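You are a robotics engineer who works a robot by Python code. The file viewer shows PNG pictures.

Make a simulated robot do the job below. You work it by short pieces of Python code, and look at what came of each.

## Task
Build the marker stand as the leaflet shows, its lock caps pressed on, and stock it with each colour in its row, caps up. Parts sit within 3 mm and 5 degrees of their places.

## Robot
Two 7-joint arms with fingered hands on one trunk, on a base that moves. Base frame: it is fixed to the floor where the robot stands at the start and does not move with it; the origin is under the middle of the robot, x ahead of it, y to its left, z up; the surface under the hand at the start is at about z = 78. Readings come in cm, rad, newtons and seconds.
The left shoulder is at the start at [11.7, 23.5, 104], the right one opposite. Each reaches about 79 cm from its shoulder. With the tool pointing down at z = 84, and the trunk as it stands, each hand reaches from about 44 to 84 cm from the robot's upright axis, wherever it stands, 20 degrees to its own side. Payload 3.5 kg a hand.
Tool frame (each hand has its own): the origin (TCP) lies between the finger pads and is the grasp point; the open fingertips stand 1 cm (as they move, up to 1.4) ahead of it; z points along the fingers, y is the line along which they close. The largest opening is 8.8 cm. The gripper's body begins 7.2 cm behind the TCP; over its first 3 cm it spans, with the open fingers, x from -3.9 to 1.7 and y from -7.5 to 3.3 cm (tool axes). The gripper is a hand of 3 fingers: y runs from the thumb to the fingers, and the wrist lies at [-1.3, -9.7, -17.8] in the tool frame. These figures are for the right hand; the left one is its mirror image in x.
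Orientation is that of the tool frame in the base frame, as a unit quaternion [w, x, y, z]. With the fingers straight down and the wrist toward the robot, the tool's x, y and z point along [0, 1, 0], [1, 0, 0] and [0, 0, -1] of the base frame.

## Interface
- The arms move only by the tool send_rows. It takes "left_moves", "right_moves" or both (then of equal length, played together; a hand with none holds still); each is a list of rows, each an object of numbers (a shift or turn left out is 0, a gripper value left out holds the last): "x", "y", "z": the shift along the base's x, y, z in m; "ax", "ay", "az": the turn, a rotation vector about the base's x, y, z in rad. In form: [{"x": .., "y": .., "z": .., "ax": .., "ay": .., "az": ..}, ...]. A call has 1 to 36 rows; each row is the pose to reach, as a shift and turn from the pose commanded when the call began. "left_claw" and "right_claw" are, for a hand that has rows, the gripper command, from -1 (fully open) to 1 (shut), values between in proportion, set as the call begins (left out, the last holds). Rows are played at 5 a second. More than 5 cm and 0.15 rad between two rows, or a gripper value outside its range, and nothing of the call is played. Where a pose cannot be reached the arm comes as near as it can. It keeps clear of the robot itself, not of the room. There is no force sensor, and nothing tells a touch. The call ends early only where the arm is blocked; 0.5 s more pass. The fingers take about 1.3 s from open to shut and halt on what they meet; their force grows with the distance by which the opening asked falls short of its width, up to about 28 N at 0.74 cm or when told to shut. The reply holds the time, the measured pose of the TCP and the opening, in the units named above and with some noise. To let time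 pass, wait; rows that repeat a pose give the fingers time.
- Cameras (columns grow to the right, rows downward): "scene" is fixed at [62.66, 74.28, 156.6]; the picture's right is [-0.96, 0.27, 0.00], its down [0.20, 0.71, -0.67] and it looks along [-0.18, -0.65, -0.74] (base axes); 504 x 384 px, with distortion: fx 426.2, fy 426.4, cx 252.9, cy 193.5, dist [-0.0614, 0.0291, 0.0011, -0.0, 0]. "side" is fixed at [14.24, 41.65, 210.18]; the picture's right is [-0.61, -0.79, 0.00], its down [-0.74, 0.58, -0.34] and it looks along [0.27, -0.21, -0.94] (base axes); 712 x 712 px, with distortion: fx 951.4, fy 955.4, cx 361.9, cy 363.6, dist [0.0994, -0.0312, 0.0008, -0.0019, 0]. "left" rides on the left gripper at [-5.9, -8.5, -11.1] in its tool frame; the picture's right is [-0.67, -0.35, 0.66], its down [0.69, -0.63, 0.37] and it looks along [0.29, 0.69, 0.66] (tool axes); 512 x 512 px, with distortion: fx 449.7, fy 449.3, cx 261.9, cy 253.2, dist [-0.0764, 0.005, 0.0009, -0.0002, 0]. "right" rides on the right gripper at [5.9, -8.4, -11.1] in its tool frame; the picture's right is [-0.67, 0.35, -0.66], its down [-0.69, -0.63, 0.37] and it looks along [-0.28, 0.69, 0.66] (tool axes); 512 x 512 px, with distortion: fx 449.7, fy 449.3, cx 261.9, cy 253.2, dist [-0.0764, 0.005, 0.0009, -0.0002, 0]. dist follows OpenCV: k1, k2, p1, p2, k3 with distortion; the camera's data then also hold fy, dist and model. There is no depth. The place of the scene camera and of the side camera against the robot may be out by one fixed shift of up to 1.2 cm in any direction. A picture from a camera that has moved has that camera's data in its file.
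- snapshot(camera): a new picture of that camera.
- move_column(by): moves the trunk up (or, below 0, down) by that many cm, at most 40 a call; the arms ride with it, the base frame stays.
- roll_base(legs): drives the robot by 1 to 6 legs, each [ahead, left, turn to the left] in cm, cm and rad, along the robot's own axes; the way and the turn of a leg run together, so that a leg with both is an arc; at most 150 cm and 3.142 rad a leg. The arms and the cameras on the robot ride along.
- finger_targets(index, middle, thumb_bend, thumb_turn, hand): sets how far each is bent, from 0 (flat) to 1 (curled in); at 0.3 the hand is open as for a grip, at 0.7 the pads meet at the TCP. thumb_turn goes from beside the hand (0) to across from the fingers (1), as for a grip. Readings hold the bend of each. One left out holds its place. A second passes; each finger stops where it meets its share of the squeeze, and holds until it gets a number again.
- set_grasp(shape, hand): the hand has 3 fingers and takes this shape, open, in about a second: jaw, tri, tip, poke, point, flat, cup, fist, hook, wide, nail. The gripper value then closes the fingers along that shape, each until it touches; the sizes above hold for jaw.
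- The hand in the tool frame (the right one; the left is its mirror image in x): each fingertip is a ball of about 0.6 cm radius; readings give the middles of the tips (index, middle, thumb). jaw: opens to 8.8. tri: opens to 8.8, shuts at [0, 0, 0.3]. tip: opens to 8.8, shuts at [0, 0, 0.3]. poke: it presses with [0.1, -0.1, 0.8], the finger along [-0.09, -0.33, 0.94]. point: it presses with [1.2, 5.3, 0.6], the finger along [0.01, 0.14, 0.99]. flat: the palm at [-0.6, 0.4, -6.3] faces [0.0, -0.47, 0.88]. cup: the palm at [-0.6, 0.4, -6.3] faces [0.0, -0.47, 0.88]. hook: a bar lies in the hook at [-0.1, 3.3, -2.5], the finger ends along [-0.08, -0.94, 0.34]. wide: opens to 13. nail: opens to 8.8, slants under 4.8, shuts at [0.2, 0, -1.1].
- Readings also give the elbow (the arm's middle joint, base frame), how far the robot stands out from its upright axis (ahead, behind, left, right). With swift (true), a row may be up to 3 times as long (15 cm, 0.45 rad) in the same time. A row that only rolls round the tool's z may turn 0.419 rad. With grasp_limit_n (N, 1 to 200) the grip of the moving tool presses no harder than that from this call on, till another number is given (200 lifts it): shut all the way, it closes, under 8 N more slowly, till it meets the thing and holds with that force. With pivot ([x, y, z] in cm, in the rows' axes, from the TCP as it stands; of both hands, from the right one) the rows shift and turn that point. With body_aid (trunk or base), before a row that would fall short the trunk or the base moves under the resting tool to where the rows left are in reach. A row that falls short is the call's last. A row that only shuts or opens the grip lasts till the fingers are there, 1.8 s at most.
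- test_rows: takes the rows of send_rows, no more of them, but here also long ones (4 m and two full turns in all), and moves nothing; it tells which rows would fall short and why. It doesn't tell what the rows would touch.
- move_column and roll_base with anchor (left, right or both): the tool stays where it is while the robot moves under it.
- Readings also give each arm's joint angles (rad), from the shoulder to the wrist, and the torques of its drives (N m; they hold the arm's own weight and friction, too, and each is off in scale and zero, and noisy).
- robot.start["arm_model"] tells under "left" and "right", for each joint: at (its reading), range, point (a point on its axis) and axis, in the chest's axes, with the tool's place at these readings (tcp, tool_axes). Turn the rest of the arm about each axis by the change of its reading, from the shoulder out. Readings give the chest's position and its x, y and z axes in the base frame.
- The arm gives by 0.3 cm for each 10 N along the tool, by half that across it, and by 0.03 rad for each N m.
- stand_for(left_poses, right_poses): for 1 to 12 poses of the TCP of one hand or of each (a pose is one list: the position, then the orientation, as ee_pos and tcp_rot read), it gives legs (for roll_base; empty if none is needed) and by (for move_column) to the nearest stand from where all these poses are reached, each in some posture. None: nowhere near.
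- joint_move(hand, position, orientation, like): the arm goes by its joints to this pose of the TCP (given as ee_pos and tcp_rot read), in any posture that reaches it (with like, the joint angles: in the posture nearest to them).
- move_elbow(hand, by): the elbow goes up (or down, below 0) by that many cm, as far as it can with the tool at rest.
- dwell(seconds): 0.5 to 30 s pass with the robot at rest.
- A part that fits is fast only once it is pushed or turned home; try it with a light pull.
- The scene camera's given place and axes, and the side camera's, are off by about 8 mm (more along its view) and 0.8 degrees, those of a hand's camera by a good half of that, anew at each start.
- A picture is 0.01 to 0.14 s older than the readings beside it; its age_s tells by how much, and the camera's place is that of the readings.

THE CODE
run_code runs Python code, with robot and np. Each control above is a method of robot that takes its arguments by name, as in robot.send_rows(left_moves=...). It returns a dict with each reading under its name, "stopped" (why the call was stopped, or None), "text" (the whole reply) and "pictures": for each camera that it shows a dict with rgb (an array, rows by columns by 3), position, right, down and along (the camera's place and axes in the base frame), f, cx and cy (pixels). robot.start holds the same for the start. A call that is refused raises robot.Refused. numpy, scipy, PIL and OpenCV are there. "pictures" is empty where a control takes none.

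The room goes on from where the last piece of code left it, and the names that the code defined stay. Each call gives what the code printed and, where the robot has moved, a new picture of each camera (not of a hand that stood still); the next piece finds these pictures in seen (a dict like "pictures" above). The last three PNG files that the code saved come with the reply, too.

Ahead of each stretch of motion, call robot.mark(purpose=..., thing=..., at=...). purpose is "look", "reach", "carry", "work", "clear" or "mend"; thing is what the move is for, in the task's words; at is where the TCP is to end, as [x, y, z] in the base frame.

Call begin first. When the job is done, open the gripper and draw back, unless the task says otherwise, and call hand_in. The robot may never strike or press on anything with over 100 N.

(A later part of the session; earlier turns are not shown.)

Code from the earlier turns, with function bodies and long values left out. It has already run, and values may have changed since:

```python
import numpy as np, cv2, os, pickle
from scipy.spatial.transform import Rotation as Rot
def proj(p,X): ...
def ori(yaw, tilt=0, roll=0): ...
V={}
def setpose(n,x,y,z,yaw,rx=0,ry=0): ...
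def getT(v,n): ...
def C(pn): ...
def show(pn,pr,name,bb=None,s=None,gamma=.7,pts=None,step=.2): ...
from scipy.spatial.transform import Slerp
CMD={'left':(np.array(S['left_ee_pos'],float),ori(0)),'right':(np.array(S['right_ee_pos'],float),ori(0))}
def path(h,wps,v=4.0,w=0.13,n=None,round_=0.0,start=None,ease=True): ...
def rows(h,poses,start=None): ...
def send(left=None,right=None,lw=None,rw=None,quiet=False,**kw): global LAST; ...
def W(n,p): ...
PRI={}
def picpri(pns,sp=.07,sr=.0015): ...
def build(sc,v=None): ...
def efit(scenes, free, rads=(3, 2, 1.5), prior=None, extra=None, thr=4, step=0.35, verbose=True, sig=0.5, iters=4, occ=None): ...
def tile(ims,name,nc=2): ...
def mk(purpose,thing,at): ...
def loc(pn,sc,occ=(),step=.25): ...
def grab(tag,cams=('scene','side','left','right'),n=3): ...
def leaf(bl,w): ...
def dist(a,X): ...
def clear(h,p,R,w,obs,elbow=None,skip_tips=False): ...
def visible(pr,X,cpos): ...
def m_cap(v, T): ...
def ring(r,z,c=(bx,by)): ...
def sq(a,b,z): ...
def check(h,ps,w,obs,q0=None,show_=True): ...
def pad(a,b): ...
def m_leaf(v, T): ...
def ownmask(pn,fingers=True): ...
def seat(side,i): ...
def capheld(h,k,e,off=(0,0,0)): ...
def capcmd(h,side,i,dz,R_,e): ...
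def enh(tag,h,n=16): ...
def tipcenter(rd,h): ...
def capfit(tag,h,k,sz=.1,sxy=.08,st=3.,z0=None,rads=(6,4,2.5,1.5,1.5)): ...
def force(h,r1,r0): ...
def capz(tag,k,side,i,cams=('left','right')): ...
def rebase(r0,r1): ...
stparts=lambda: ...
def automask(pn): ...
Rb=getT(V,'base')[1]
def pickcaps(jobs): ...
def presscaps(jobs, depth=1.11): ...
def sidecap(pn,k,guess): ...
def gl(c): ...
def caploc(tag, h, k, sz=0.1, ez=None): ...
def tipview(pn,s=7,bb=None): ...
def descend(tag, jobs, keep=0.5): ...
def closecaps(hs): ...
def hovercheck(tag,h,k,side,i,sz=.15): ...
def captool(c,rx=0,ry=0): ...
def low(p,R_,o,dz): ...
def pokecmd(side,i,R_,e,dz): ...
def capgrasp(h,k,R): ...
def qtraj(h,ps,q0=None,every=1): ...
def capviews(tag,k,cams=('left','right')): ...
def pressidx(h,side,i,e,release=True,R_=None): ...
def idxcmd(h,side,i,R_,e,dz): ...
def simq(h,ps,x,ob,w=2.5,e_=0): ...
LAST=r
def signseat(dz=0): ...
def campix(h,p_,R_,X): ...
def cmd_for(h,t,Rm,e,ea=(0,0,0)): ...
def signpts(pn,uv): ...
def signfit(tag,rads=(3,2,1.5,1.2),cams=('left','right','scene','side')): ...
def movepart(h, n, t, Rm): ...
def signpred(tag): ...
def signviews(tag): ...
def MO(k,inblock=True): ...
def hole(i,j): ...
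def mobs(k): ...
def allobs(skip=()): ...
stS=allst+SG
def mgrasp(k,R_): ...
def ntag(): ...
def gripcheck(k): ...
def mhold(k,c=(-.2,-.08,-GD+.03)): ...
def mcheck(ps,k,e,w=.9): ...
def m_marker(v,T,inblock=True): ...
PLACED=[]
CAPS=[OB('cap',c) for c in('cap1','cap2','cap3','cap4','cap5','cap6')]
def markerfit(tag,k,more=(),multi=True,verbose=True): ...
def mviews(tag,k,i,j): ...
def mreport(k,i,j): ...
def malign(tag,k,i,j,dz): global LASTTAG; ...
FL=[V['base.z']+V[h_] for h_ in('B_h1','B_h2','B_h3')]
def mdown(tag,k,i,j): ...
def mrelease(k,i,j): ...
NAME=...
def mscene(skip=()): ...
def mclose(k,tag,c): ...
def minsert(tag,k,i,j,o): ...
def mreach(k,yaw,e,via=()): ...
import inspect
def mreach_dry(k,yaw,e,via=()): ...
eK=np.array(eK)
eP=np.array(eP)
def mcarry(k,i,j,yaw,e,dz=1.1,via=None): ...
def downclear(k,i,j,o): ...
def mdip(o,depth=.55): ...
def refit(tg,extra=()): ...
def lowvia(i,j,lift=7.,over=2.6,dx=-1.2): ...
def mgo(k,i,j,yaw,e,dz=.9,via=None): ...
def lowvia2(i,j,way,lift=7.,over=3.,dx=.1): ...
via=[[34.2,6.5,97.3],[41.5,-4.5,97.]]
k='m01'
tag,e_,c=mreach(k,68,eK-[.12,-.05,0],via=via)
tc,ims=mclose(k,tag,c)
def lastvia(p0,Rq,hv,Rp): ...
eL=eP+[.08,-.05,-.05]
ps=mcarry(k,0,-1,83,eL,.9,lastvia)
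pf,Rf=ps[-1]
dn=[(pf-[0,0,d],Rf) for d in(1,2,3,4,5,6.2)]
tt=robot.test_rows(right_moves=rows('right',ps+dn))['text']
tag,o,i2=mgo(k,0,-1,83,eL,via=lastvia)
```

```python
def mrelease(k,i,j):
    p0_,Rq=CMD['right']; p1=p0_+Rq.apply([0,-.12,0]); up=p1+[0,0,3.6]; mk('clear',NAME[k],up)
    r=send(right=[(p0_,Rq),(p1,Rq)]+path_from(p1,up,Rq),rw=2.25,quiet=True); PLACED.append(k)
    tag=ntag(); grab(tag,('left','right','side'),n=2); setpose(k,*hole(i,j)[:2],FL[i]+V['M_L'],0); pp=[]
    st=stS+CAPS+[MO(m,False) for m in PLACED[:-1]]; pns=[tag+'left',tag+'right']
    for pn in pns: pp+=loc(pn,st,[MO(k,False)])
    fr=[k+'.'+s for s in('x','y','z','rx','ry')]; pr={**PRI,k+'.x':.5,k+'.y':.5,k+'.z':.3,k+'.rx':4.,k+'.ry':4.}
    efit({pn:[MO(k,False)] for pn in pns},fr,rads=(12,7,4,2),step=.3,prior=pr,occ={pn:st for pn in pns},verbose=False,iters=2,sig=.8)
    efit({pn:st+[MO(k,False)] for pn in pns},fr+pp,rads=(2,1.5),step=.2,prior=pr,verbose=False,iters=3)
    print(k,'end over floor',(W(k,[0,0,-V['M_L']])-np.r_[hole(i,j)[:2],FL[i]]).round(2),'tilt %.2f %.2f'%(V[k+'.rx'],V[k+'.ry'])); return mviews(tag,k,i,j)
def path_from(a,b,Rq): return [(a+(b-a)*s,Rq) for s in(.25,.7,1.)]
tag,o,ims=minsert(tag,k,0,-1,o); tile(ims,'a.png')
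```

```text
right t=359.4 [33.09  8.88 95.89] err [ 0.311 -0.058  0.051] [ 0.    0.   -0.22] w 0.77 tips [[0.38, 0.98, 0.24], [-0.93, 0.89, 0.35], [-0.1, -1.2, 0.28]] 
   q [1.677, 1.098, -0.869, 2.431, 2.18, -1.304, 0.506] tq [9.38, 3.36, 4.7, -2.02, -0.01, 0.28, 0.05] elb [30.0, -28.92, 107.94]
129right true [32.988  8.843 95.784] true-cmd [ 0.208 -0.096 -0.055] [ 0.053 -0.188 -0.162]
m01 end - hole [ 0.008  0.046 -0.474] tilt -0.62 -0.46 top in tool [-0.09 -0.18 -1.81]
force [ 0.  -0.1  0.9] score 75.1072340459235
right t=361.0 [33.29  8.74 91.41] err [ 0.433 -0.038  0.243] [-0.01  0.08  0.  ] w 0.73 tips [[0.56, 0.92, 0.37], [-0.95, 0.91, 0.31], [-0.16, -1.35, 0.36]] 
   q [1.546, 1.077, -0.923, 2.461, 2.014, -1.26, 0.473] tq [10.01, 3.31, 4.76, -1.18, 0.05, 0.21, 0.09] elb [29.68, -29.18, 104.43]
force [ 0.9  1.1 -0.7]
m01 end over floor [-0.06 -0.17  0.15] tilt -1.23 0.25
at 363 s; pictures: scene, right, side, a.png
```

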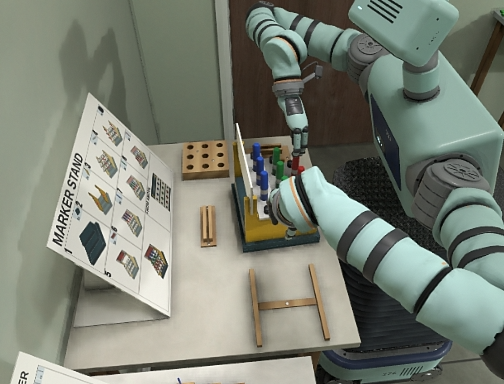

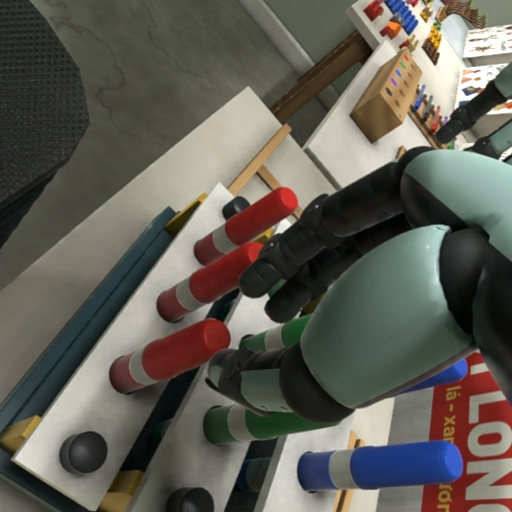

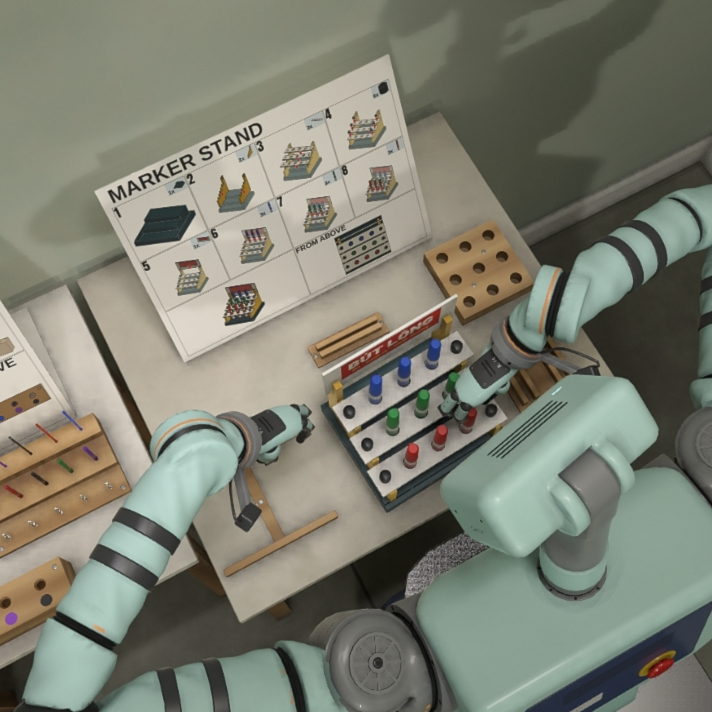

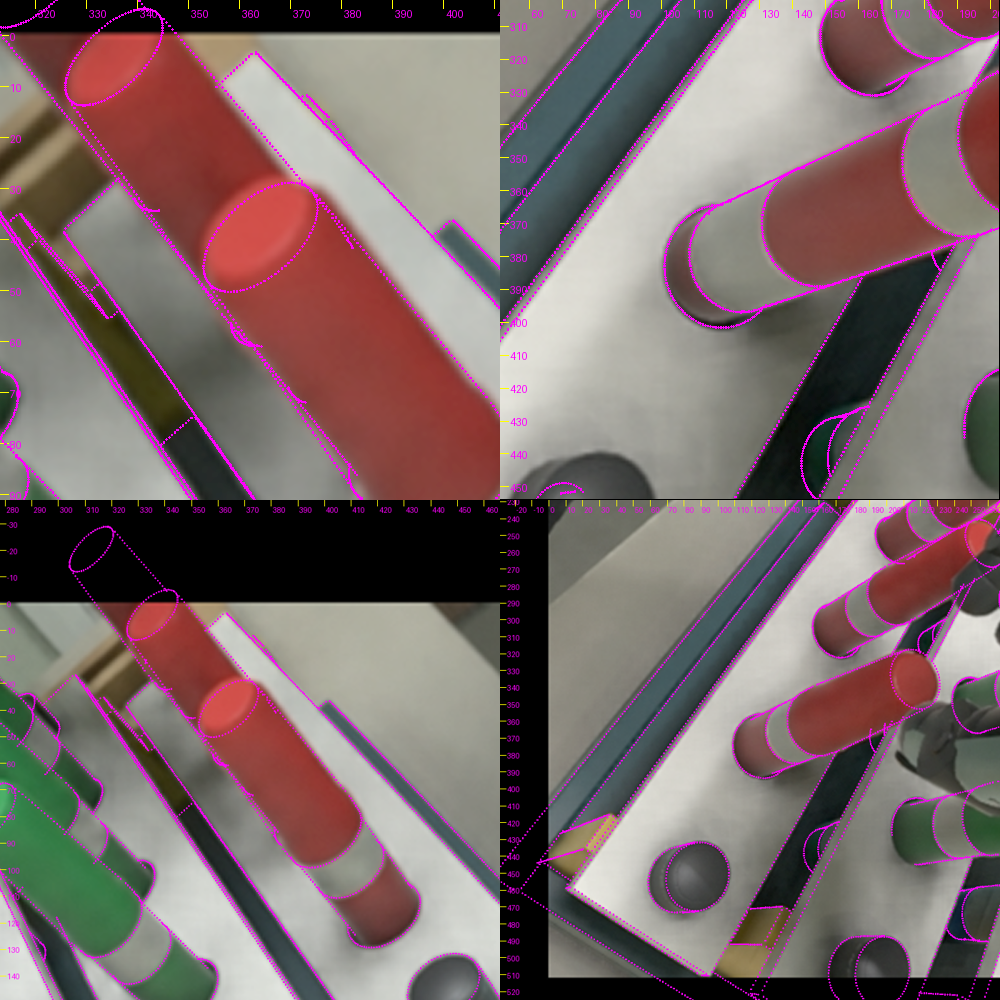

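```python
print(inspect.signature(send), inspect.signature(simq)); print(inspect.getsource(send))
pr_,Rr=CMD['right']; pl_,Rl=CMD['left']; print(pr_,pl_,LAST.get('left_opening'),[k_ for k_ in LAST if 'left' in k_])
gr=np.array([35.5,-7.,102.]); gl=pl_+[-.5,6.,5.]
psr=path('right',[(pr_+[0,-.5,3.5],Rr,3.),(gr,Rr,3.5)],round_=.45); n=len(psr)
psl=[(pl_+(gl-pl_)*(3*s*s-2*s**3),Rl) for s in np.linspace(0,1,n+1)[1:]]
ob=allobs([])
for h,ps in(('right',psr),('left',psl)):
    x,el,mm,c=simq(h,ps,np.array(LAST[h+'_joint angles']),ob,w=8.8); print(h,len(ps),'margin %.2f'%mm,c,x.round(2),el.round(1))
print(robot.test_rows(right_moves=rows('right',psr),left_moves=rows('left',psl))['text'][:300])
```

```text
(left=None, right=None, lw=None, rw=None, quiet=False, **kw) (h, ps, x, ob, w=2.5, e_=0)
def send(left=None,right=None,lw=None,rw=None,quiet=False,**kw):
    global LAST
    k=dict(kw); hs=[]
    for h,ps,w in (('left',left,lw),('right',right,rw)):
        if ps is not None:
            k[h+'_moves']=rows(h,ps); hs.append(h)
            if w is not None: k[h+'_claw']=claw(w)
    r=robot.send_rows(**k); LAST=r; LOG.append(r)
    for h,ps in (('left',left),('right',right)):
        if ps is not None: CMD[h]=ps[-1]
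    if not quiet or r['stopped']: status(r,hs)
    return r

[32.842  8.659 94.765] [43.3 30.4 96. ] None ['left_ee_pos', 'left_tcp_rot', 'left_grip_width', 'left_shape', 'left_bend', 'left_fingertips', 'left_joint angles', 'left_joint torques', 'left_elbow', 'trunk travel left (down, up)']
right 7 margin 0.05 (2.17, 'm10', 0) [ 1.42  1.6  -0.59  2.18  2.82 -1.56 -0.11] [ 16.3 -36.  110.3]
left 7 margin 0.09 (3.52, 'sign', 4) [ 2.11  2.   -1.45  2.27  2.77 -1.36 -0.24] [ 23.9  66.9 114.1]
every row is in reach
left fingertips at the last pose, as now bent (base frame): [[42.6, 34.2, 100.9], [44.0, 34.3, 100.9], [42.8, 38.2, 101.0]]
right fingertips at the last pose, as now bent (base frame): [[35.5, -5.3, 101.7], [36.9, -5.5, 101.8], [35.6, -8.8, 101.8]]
at 363 s; pictures: scene, side
```

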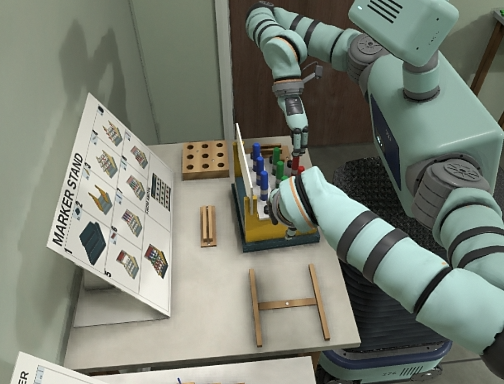

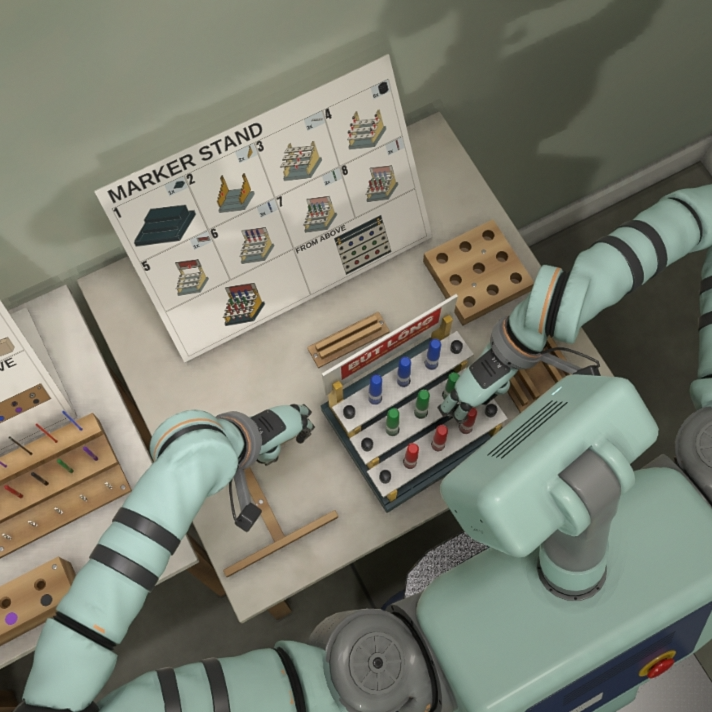

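```python
gr=np.array([35.5,-6.,102.]); R2=ori(74); sl=Slerp([0,1],Rot.concatenate([Rr,R2]))
psr=path('right',[(pr_+[0,-.5,3.5],sl(.1),3.),(gr,R2,3.5)],round_=.45); n=len(psr)
Rl2=Rot.from_rotvec([0,0,np.radians(7)])*Rl; sll=Slerp([0,1],Rot.concatenate([Rl,Rl2])); gl=pl_+[-.5,5.,4.5]
psl=[(pl_+(gl-pl_)*s,sll(s)) for s in (lambda u:3*u*u-2*u**3)(np.linspace(0,1,n+1)[1:])]
ok=True
for h,ps in(('right',psr),('left',psl)):
    x,el,mm,c=simq(h,ps,np.array(LAST[h+'_joint angles']),ob,w=8.8); print(h,len(ps),'margin %.2f'%mm,c,x.round(2),el.round(1)); ok&=c[0]>1.5 and mm>.03
assert ok and 'every row' in robot.test_rows(right_moves=rows('right',psr),left_moves=rows('left',psl))['text']
mk('clear','marker stand',gr); r=send(left=psl,right=psr,lw=8.8,rw=8.8)
tagF=ntag(); grab(tagF,('left','right','side','scene'),n=3); print(tagF)
```

```text
right 7 margin 0.09 (2.09, 'm10', 0) [ 1.47  1.63 -0.62  2.25  2.7  -1.45  0.04] [ 15.6 -35.9 111.2]
left 7 margin 0.15 (3.46, 'sign', 4) [ 2.11  2.   -1.45  2.33  2.65 -1.27 -0.1 ] [ 23.8  67.  114.1]
left t=365.4 [ 42.9   35.21 100.77] err [ 0.1  -0.19  0.27] [0.23 0.02 0.17] w 8.17 tips [[-0.48, 4.79, 0.31], [0.85, 5.05, 0.33], [-0.04, -5.04, 0.04]] 
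   q [2.105, 1.995, -1.421, 2.334, 2.655, -1.281, -0.072] tq [4.22, -1.98, 3.83, -2.88, 0.18, 0.22, 0.1] elb [23.66, 66.93, 113.94]
right t=365.4 [ 35.75  -5.97 101.95] err [ 0.25  0.03 -0.05] [ 0.05  0.34 -0.1 ] w 8.8 tips [[0.5, 5.07, 0.18], [-0.87, 5.0, 0.3], [-0.01, -5.03, 0.12]] 
   q [1.473, 1.632, -0.609, 2.244, 2.705, -1.457, 0.045] tq [7.65, 4.03, 4.55, -2.34, 0.14, 0.21, 0.13] elb [15.33, -36.07, 111.28]
131
at 365 s; pictures: scene, right, left, side
```

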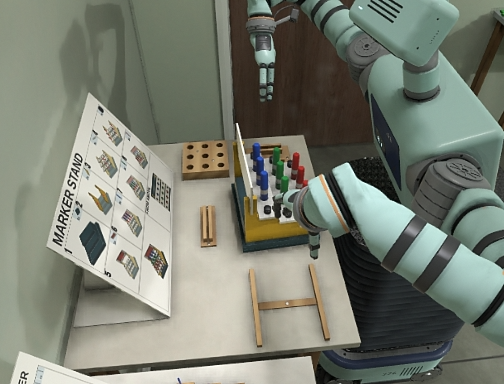

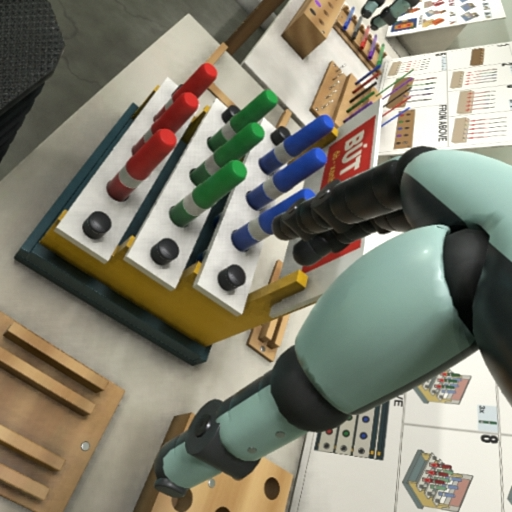

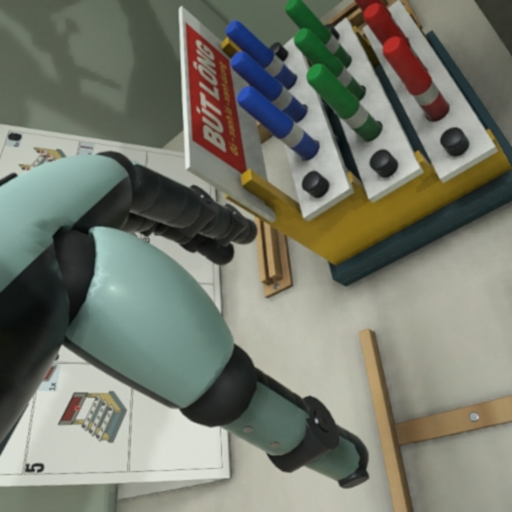

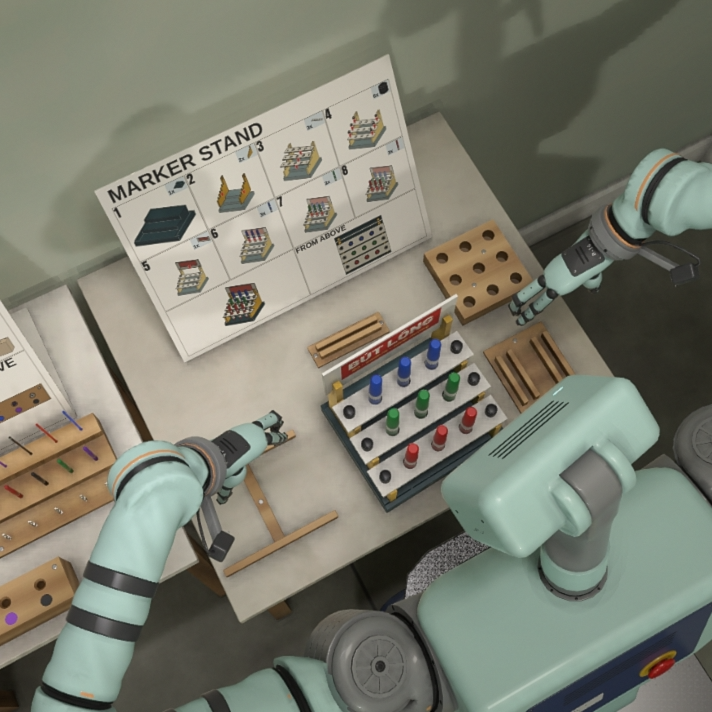

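```python
names=sorted({k_.split('.')[0] for k_ in V if '.' in k_ and not k_.startswith(('pic','cam'))}); print(names)
sc=stS+CAPS+[MO(m,False) for m in PLACED]
pns=[tagF+'left',tagF+'right',tagF+'side']; pp=[]
for pn in pns[:2]: pp+=loc(pn,sc)
print([ (type(o_), o_[0] if isinstance(o_,(tuple,list)) else getattr(o_,'name',None)) for o_ in sc][:3])
tile([show(tagF+'left',build(sc),None,bb=[160,0,512,300],s=2,gamma=.7,step=.12),show(tagF+'right',build(sc),None,bb=[0,50,400,380],s=1.8,gamma=.7,step=.12)],'a.png')
```

```text
['base', 'cap1', 'cap1_0', 'cap2', 'cap2_0', 'cap3', 'cap3_0', 'cap4', 'cap4_0', 'cap5', 'cap5_0', 'cap6', 'cap6_0', 'm00', 'm00_0', 'm01', 'm01_0', 'm02', 'm02_0', 'm10', 'm10_0', 'm11', 'm11_0', 'm12', 'm12_0', 'm20', 'm20_0', 'm21', 'm21_0', 'm22', 'm22_0', 'p1', 'p1_0', 'p1_4', 'p1_5', 'p1_6', 'p1_7', 'p1_8', 'p1_9', 'p2', 'p2_0', 'p2_11', 'p2_12', 'p2_13', 's1', 's1_0', 's1_16', 's1_17', 's1_18', 's2', 's2_0', 's2_20', 's2_21', 's3', 's3_0', 's3_23', 's3_24', 's3_25', 's3_26', 'sign', 'sign_0', 'sign_77', 'sign_78', 'sign_79', 'sign_80', 'sign_81', 'tmpc']
[(<class 'function'>, None), (<class 'function'>, None), (<class 'function'>, None)]
at 365 s; pictures: a.png
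```

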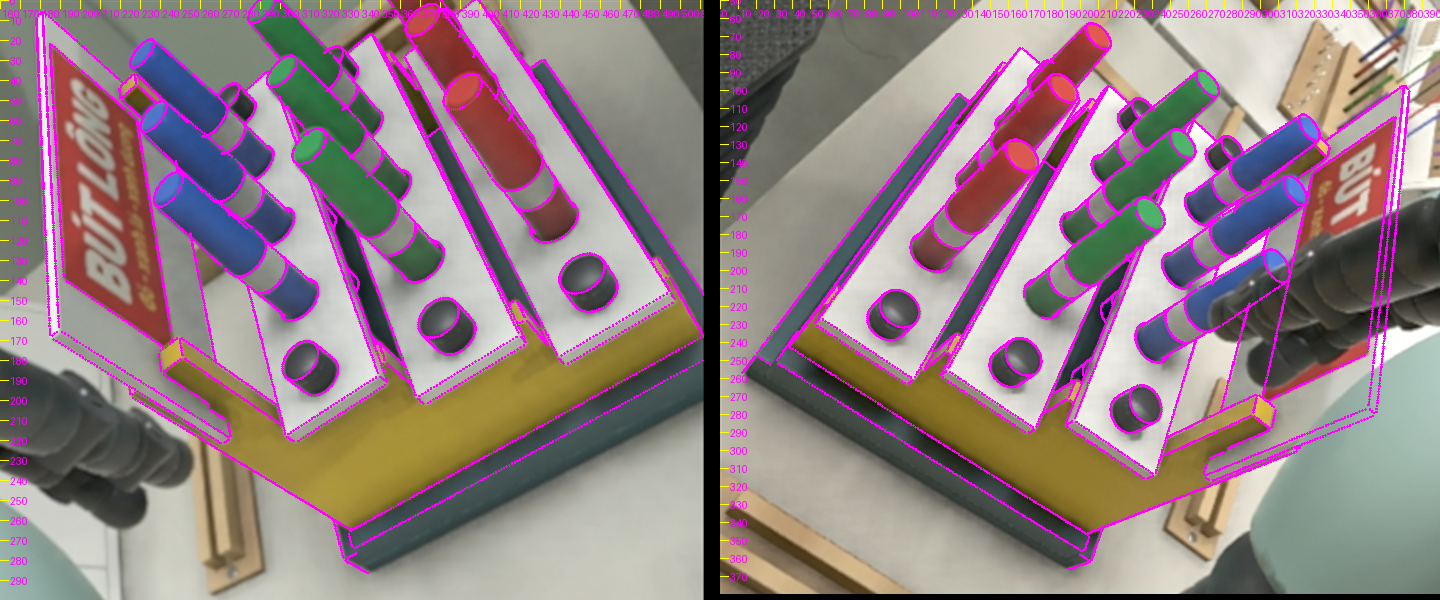

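```python
SAVE=dict(V)
parts=['p1','p2','s1','s2','s3','sign']; caps=['cap%d'%n for n in range(1,7)]
fr=[p+'.'+a for p in parts for a in('x','y','z','yaw','rx','ry') if p+'.'+a in V]+[c_+'.'+a for c_ in caps for a in('x','y','z')]+[m+'.'+a for m in PLACED for a in('x','y','z','rx','ry')]
pr={**PRI,**{f:(.15 if f[-2:] in('.x','.y','.z') else 1.) for f in fr}}
allp=tagF+'left',tagF+'right',tagF+'side'
try: pps=picpri([tagF+'side'],.1,.001)
except Exception as ex: pps=[]; print('no side par',ex)
pr={**PRI,**{f:(.15 if f[-2:] in('.x','.y','.z') else 1.) for f in fr}}
efit({pn:sc for pn in allp},fr+pp+list(pps),rads=(2,1.5),step=.2,prior=pr,verbose=False,iters=3)
tb,Rbase=getT(V,'base')
def inb(p): return Rbase.T@(np.array(p)-tb)
for p in parts+caps:
    t,R_=getT(V,p); e=Rot.from_matrix(Rbase.T@R_).as_euler('xyz',degrees=True); print(p,inb(t).round(2),e.round(1),' change',np.round([V[p+'.'+a]-SAVE[p+'.'+a] for a in'xyz'],2))
for m in PLACED:
    t,R_=getT(V,m); print(NAME[m],m,'top',inb(t).round(2),'end',inb(W(m,[0,0,-V['M_L']])).round(2),'tilt %.1f'%np.degrees(np.arccos(R_[2,2])))
print('floors',np.array(FL)-tb[2])
```

```text
p1 [-0.05  8.45  1.39] [-0.1 -0.1 -0.1]  change [ 0.   -0.02 -0.02]
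p2 [-0.04 -8.41  1.36] [0.1 0.  0. ]  change [-0.03  0.02 -0.05]
s1 [-5.76  0.08  7.4 ] [ 0.1 -0.8  0.1]  change [ 0.    0.01 -0.02]
s2 [-1.23 -0.04  9.39] [ 0.  -0.1 -0. ]  change [ 0.   -0.01 -0.03]
s3 [ 3.18 -0.06 11.38] [0.1 0.3 0.6]  change [-0.01 -0.01 -0.03]
sign [ 6.6   0.07 20.81] [ 0.1 -0.3  0.1]  change [-0.01 -0.02 -0.05]
cap1 [-5.73 -8.44  7.49] [0.  0.  6.2]  change [-0.    0.01 -0.01]
cap2 [ 3.15  8.42 11.44] [0.  0.  6.2]  change [ 0.   -0.02 -0.02]
cap3 [-1.31  8.46  9.48] [0.  0.  6.2]  change [-0.   -0.02 -0.01]
cap4 [-5.78  8.47  7.48] [0.  0.  6.2]  change [-0.   -0.01 -0.02]
cap5 [ 3.21 -8.43 11.44] [0.  0.  6.2]  change [ 0.   -0.   -0.05]
cap6 [-1.26 -8.43  9.45] [0.  0.  6.2]  change [ 0.    0.01 -0.04]
blue marker m21 top [ 3.18  4.31 18.77] end [3.02 4.66 6.36] tilt 1.8
blue marker m12 top [ 3.24 -0.04 18.78] end [3.18 0.03 6.37] tilt 0.4
blue marker m00 top [ 3.21 -4.58 18.75] end [ 3.2  -4.45  6.34] tilt 0.6
green marker m20 top [-1.14  4.5  16.77] end [-1.2   4.53  4.36] tilt 0.3
green marker m11 top [-1.11 -0.05 16.76] end [-1.23 -0.13  4.35] tilt 0.7
green marker m02 top [-1.26 -4.59 16.75] end [-1.32 -4.64  4.34] tilt 0.4
red marker m22 top [-5.81  4.5  14.78] end [-5.83  4.61  2.37] tilt 0.5
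red marker m10 top [-5.8   0.1  14.81] end [-5.84  0.06  2.41] tilt 0.3
red marker m01 top [-5.78 -4.36 14.77] end [-5.79 -4.48  2.37] tilt 0.6
floors [2.242 4.275 6.3  ]
at 365 s; pictures: none, as the robot has not moved
```

```python
from PIL import Image
a=Image.fromarray(robot.start['pictures']['side']['rgb']); b=Image.fromarray(robot.snapshot(camera='side')['pictures']['side']['rgb'])
im=Image.new('RGB',(1424,712)); im.paste(a,(0,0)); im.paste(b,(712,0)); im.save('a.png')
ims=[]
for c_ in caps:
    t=getT(V,c_)[0]; pn=tagF+('left' if inb(t)[1]>0 else 'right'); p=C(pn); u=proj(p,t+[0,0,.5]); r_=32
    ims.append(Image.fromarray(np.clip(255*(np.asarray(p['rgb'],float)/255)**.7,0,255).astype('uint8')).crop((int(u[0])-r_,int(u[1])-r_,int(u[0])+r_,int(u[1])+r_)).resize((384,384),Image.BICUBIC))
im=Image.new('RGB',(1152,768))
for n_,i_ in enumerate(ims): im.paste(i_,(384*(n_%3),384*(n_//3)))
im.save('b.png')
```

```text
at 365 s; pictures: a.png, b.png
```

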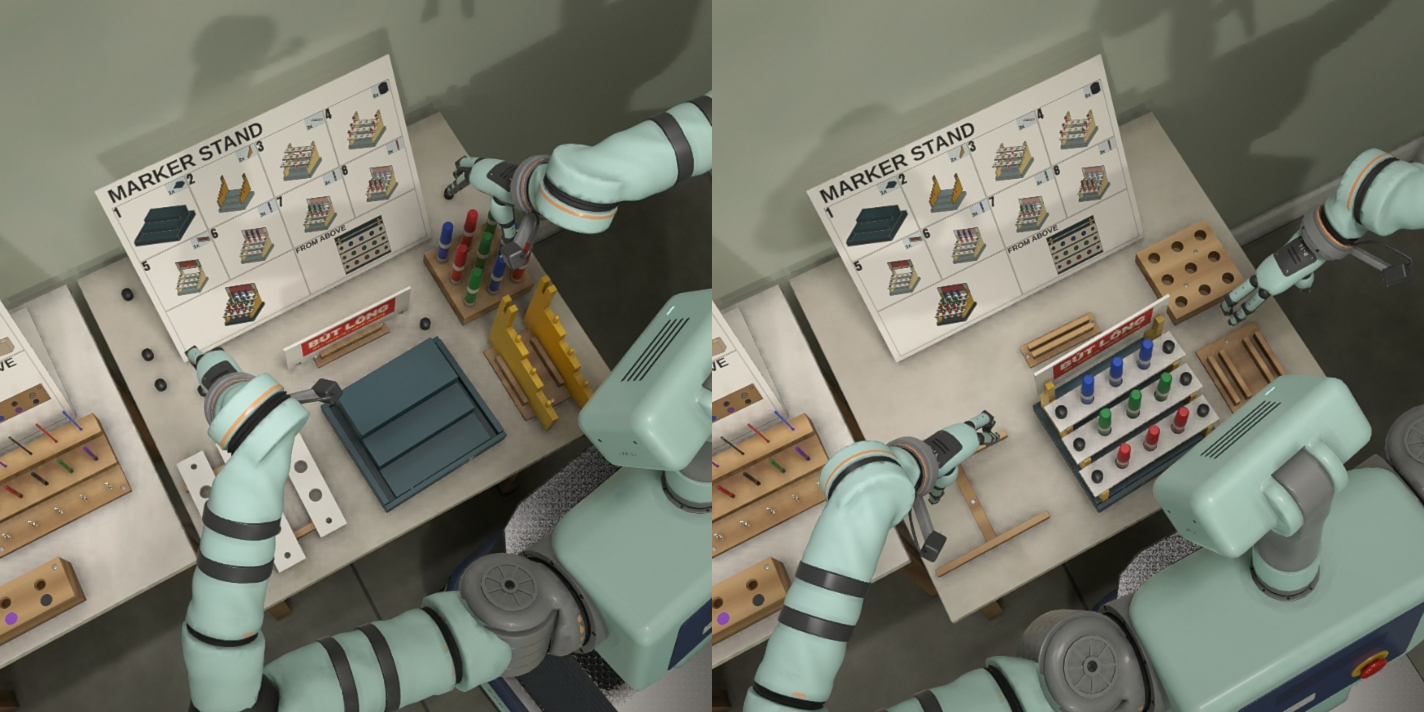

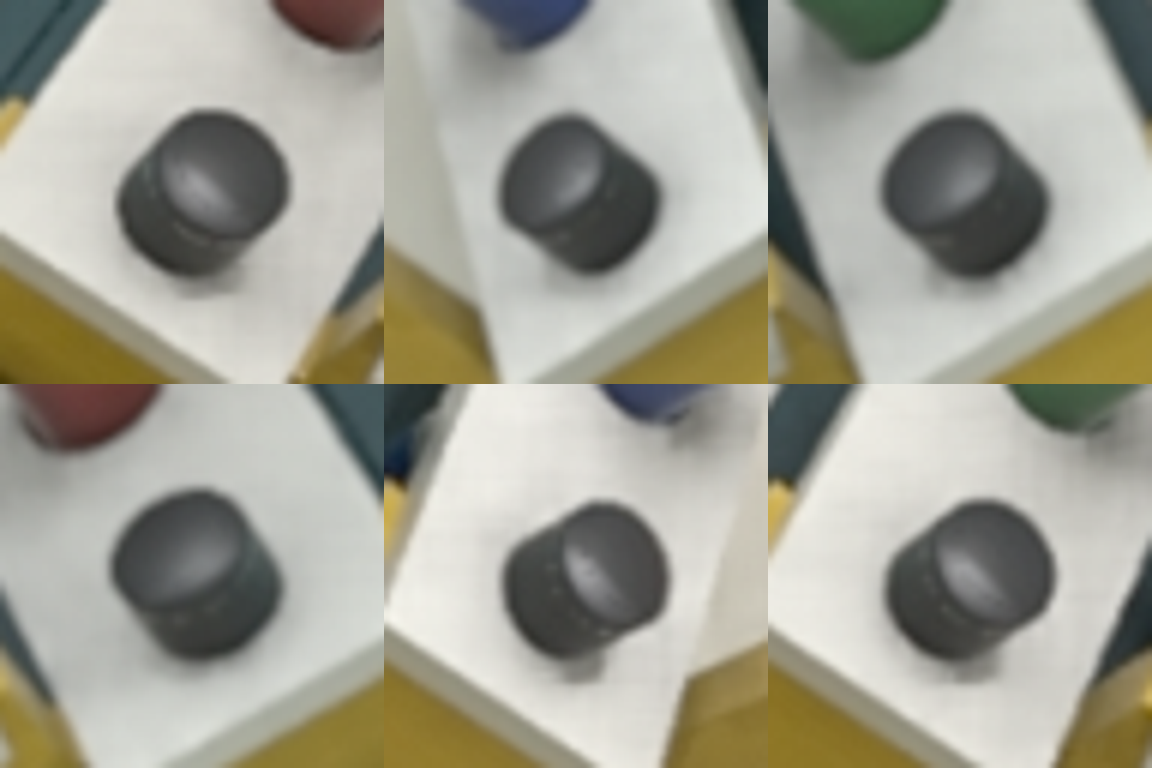

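Request:
hand_in()

```text
Handed in.
```

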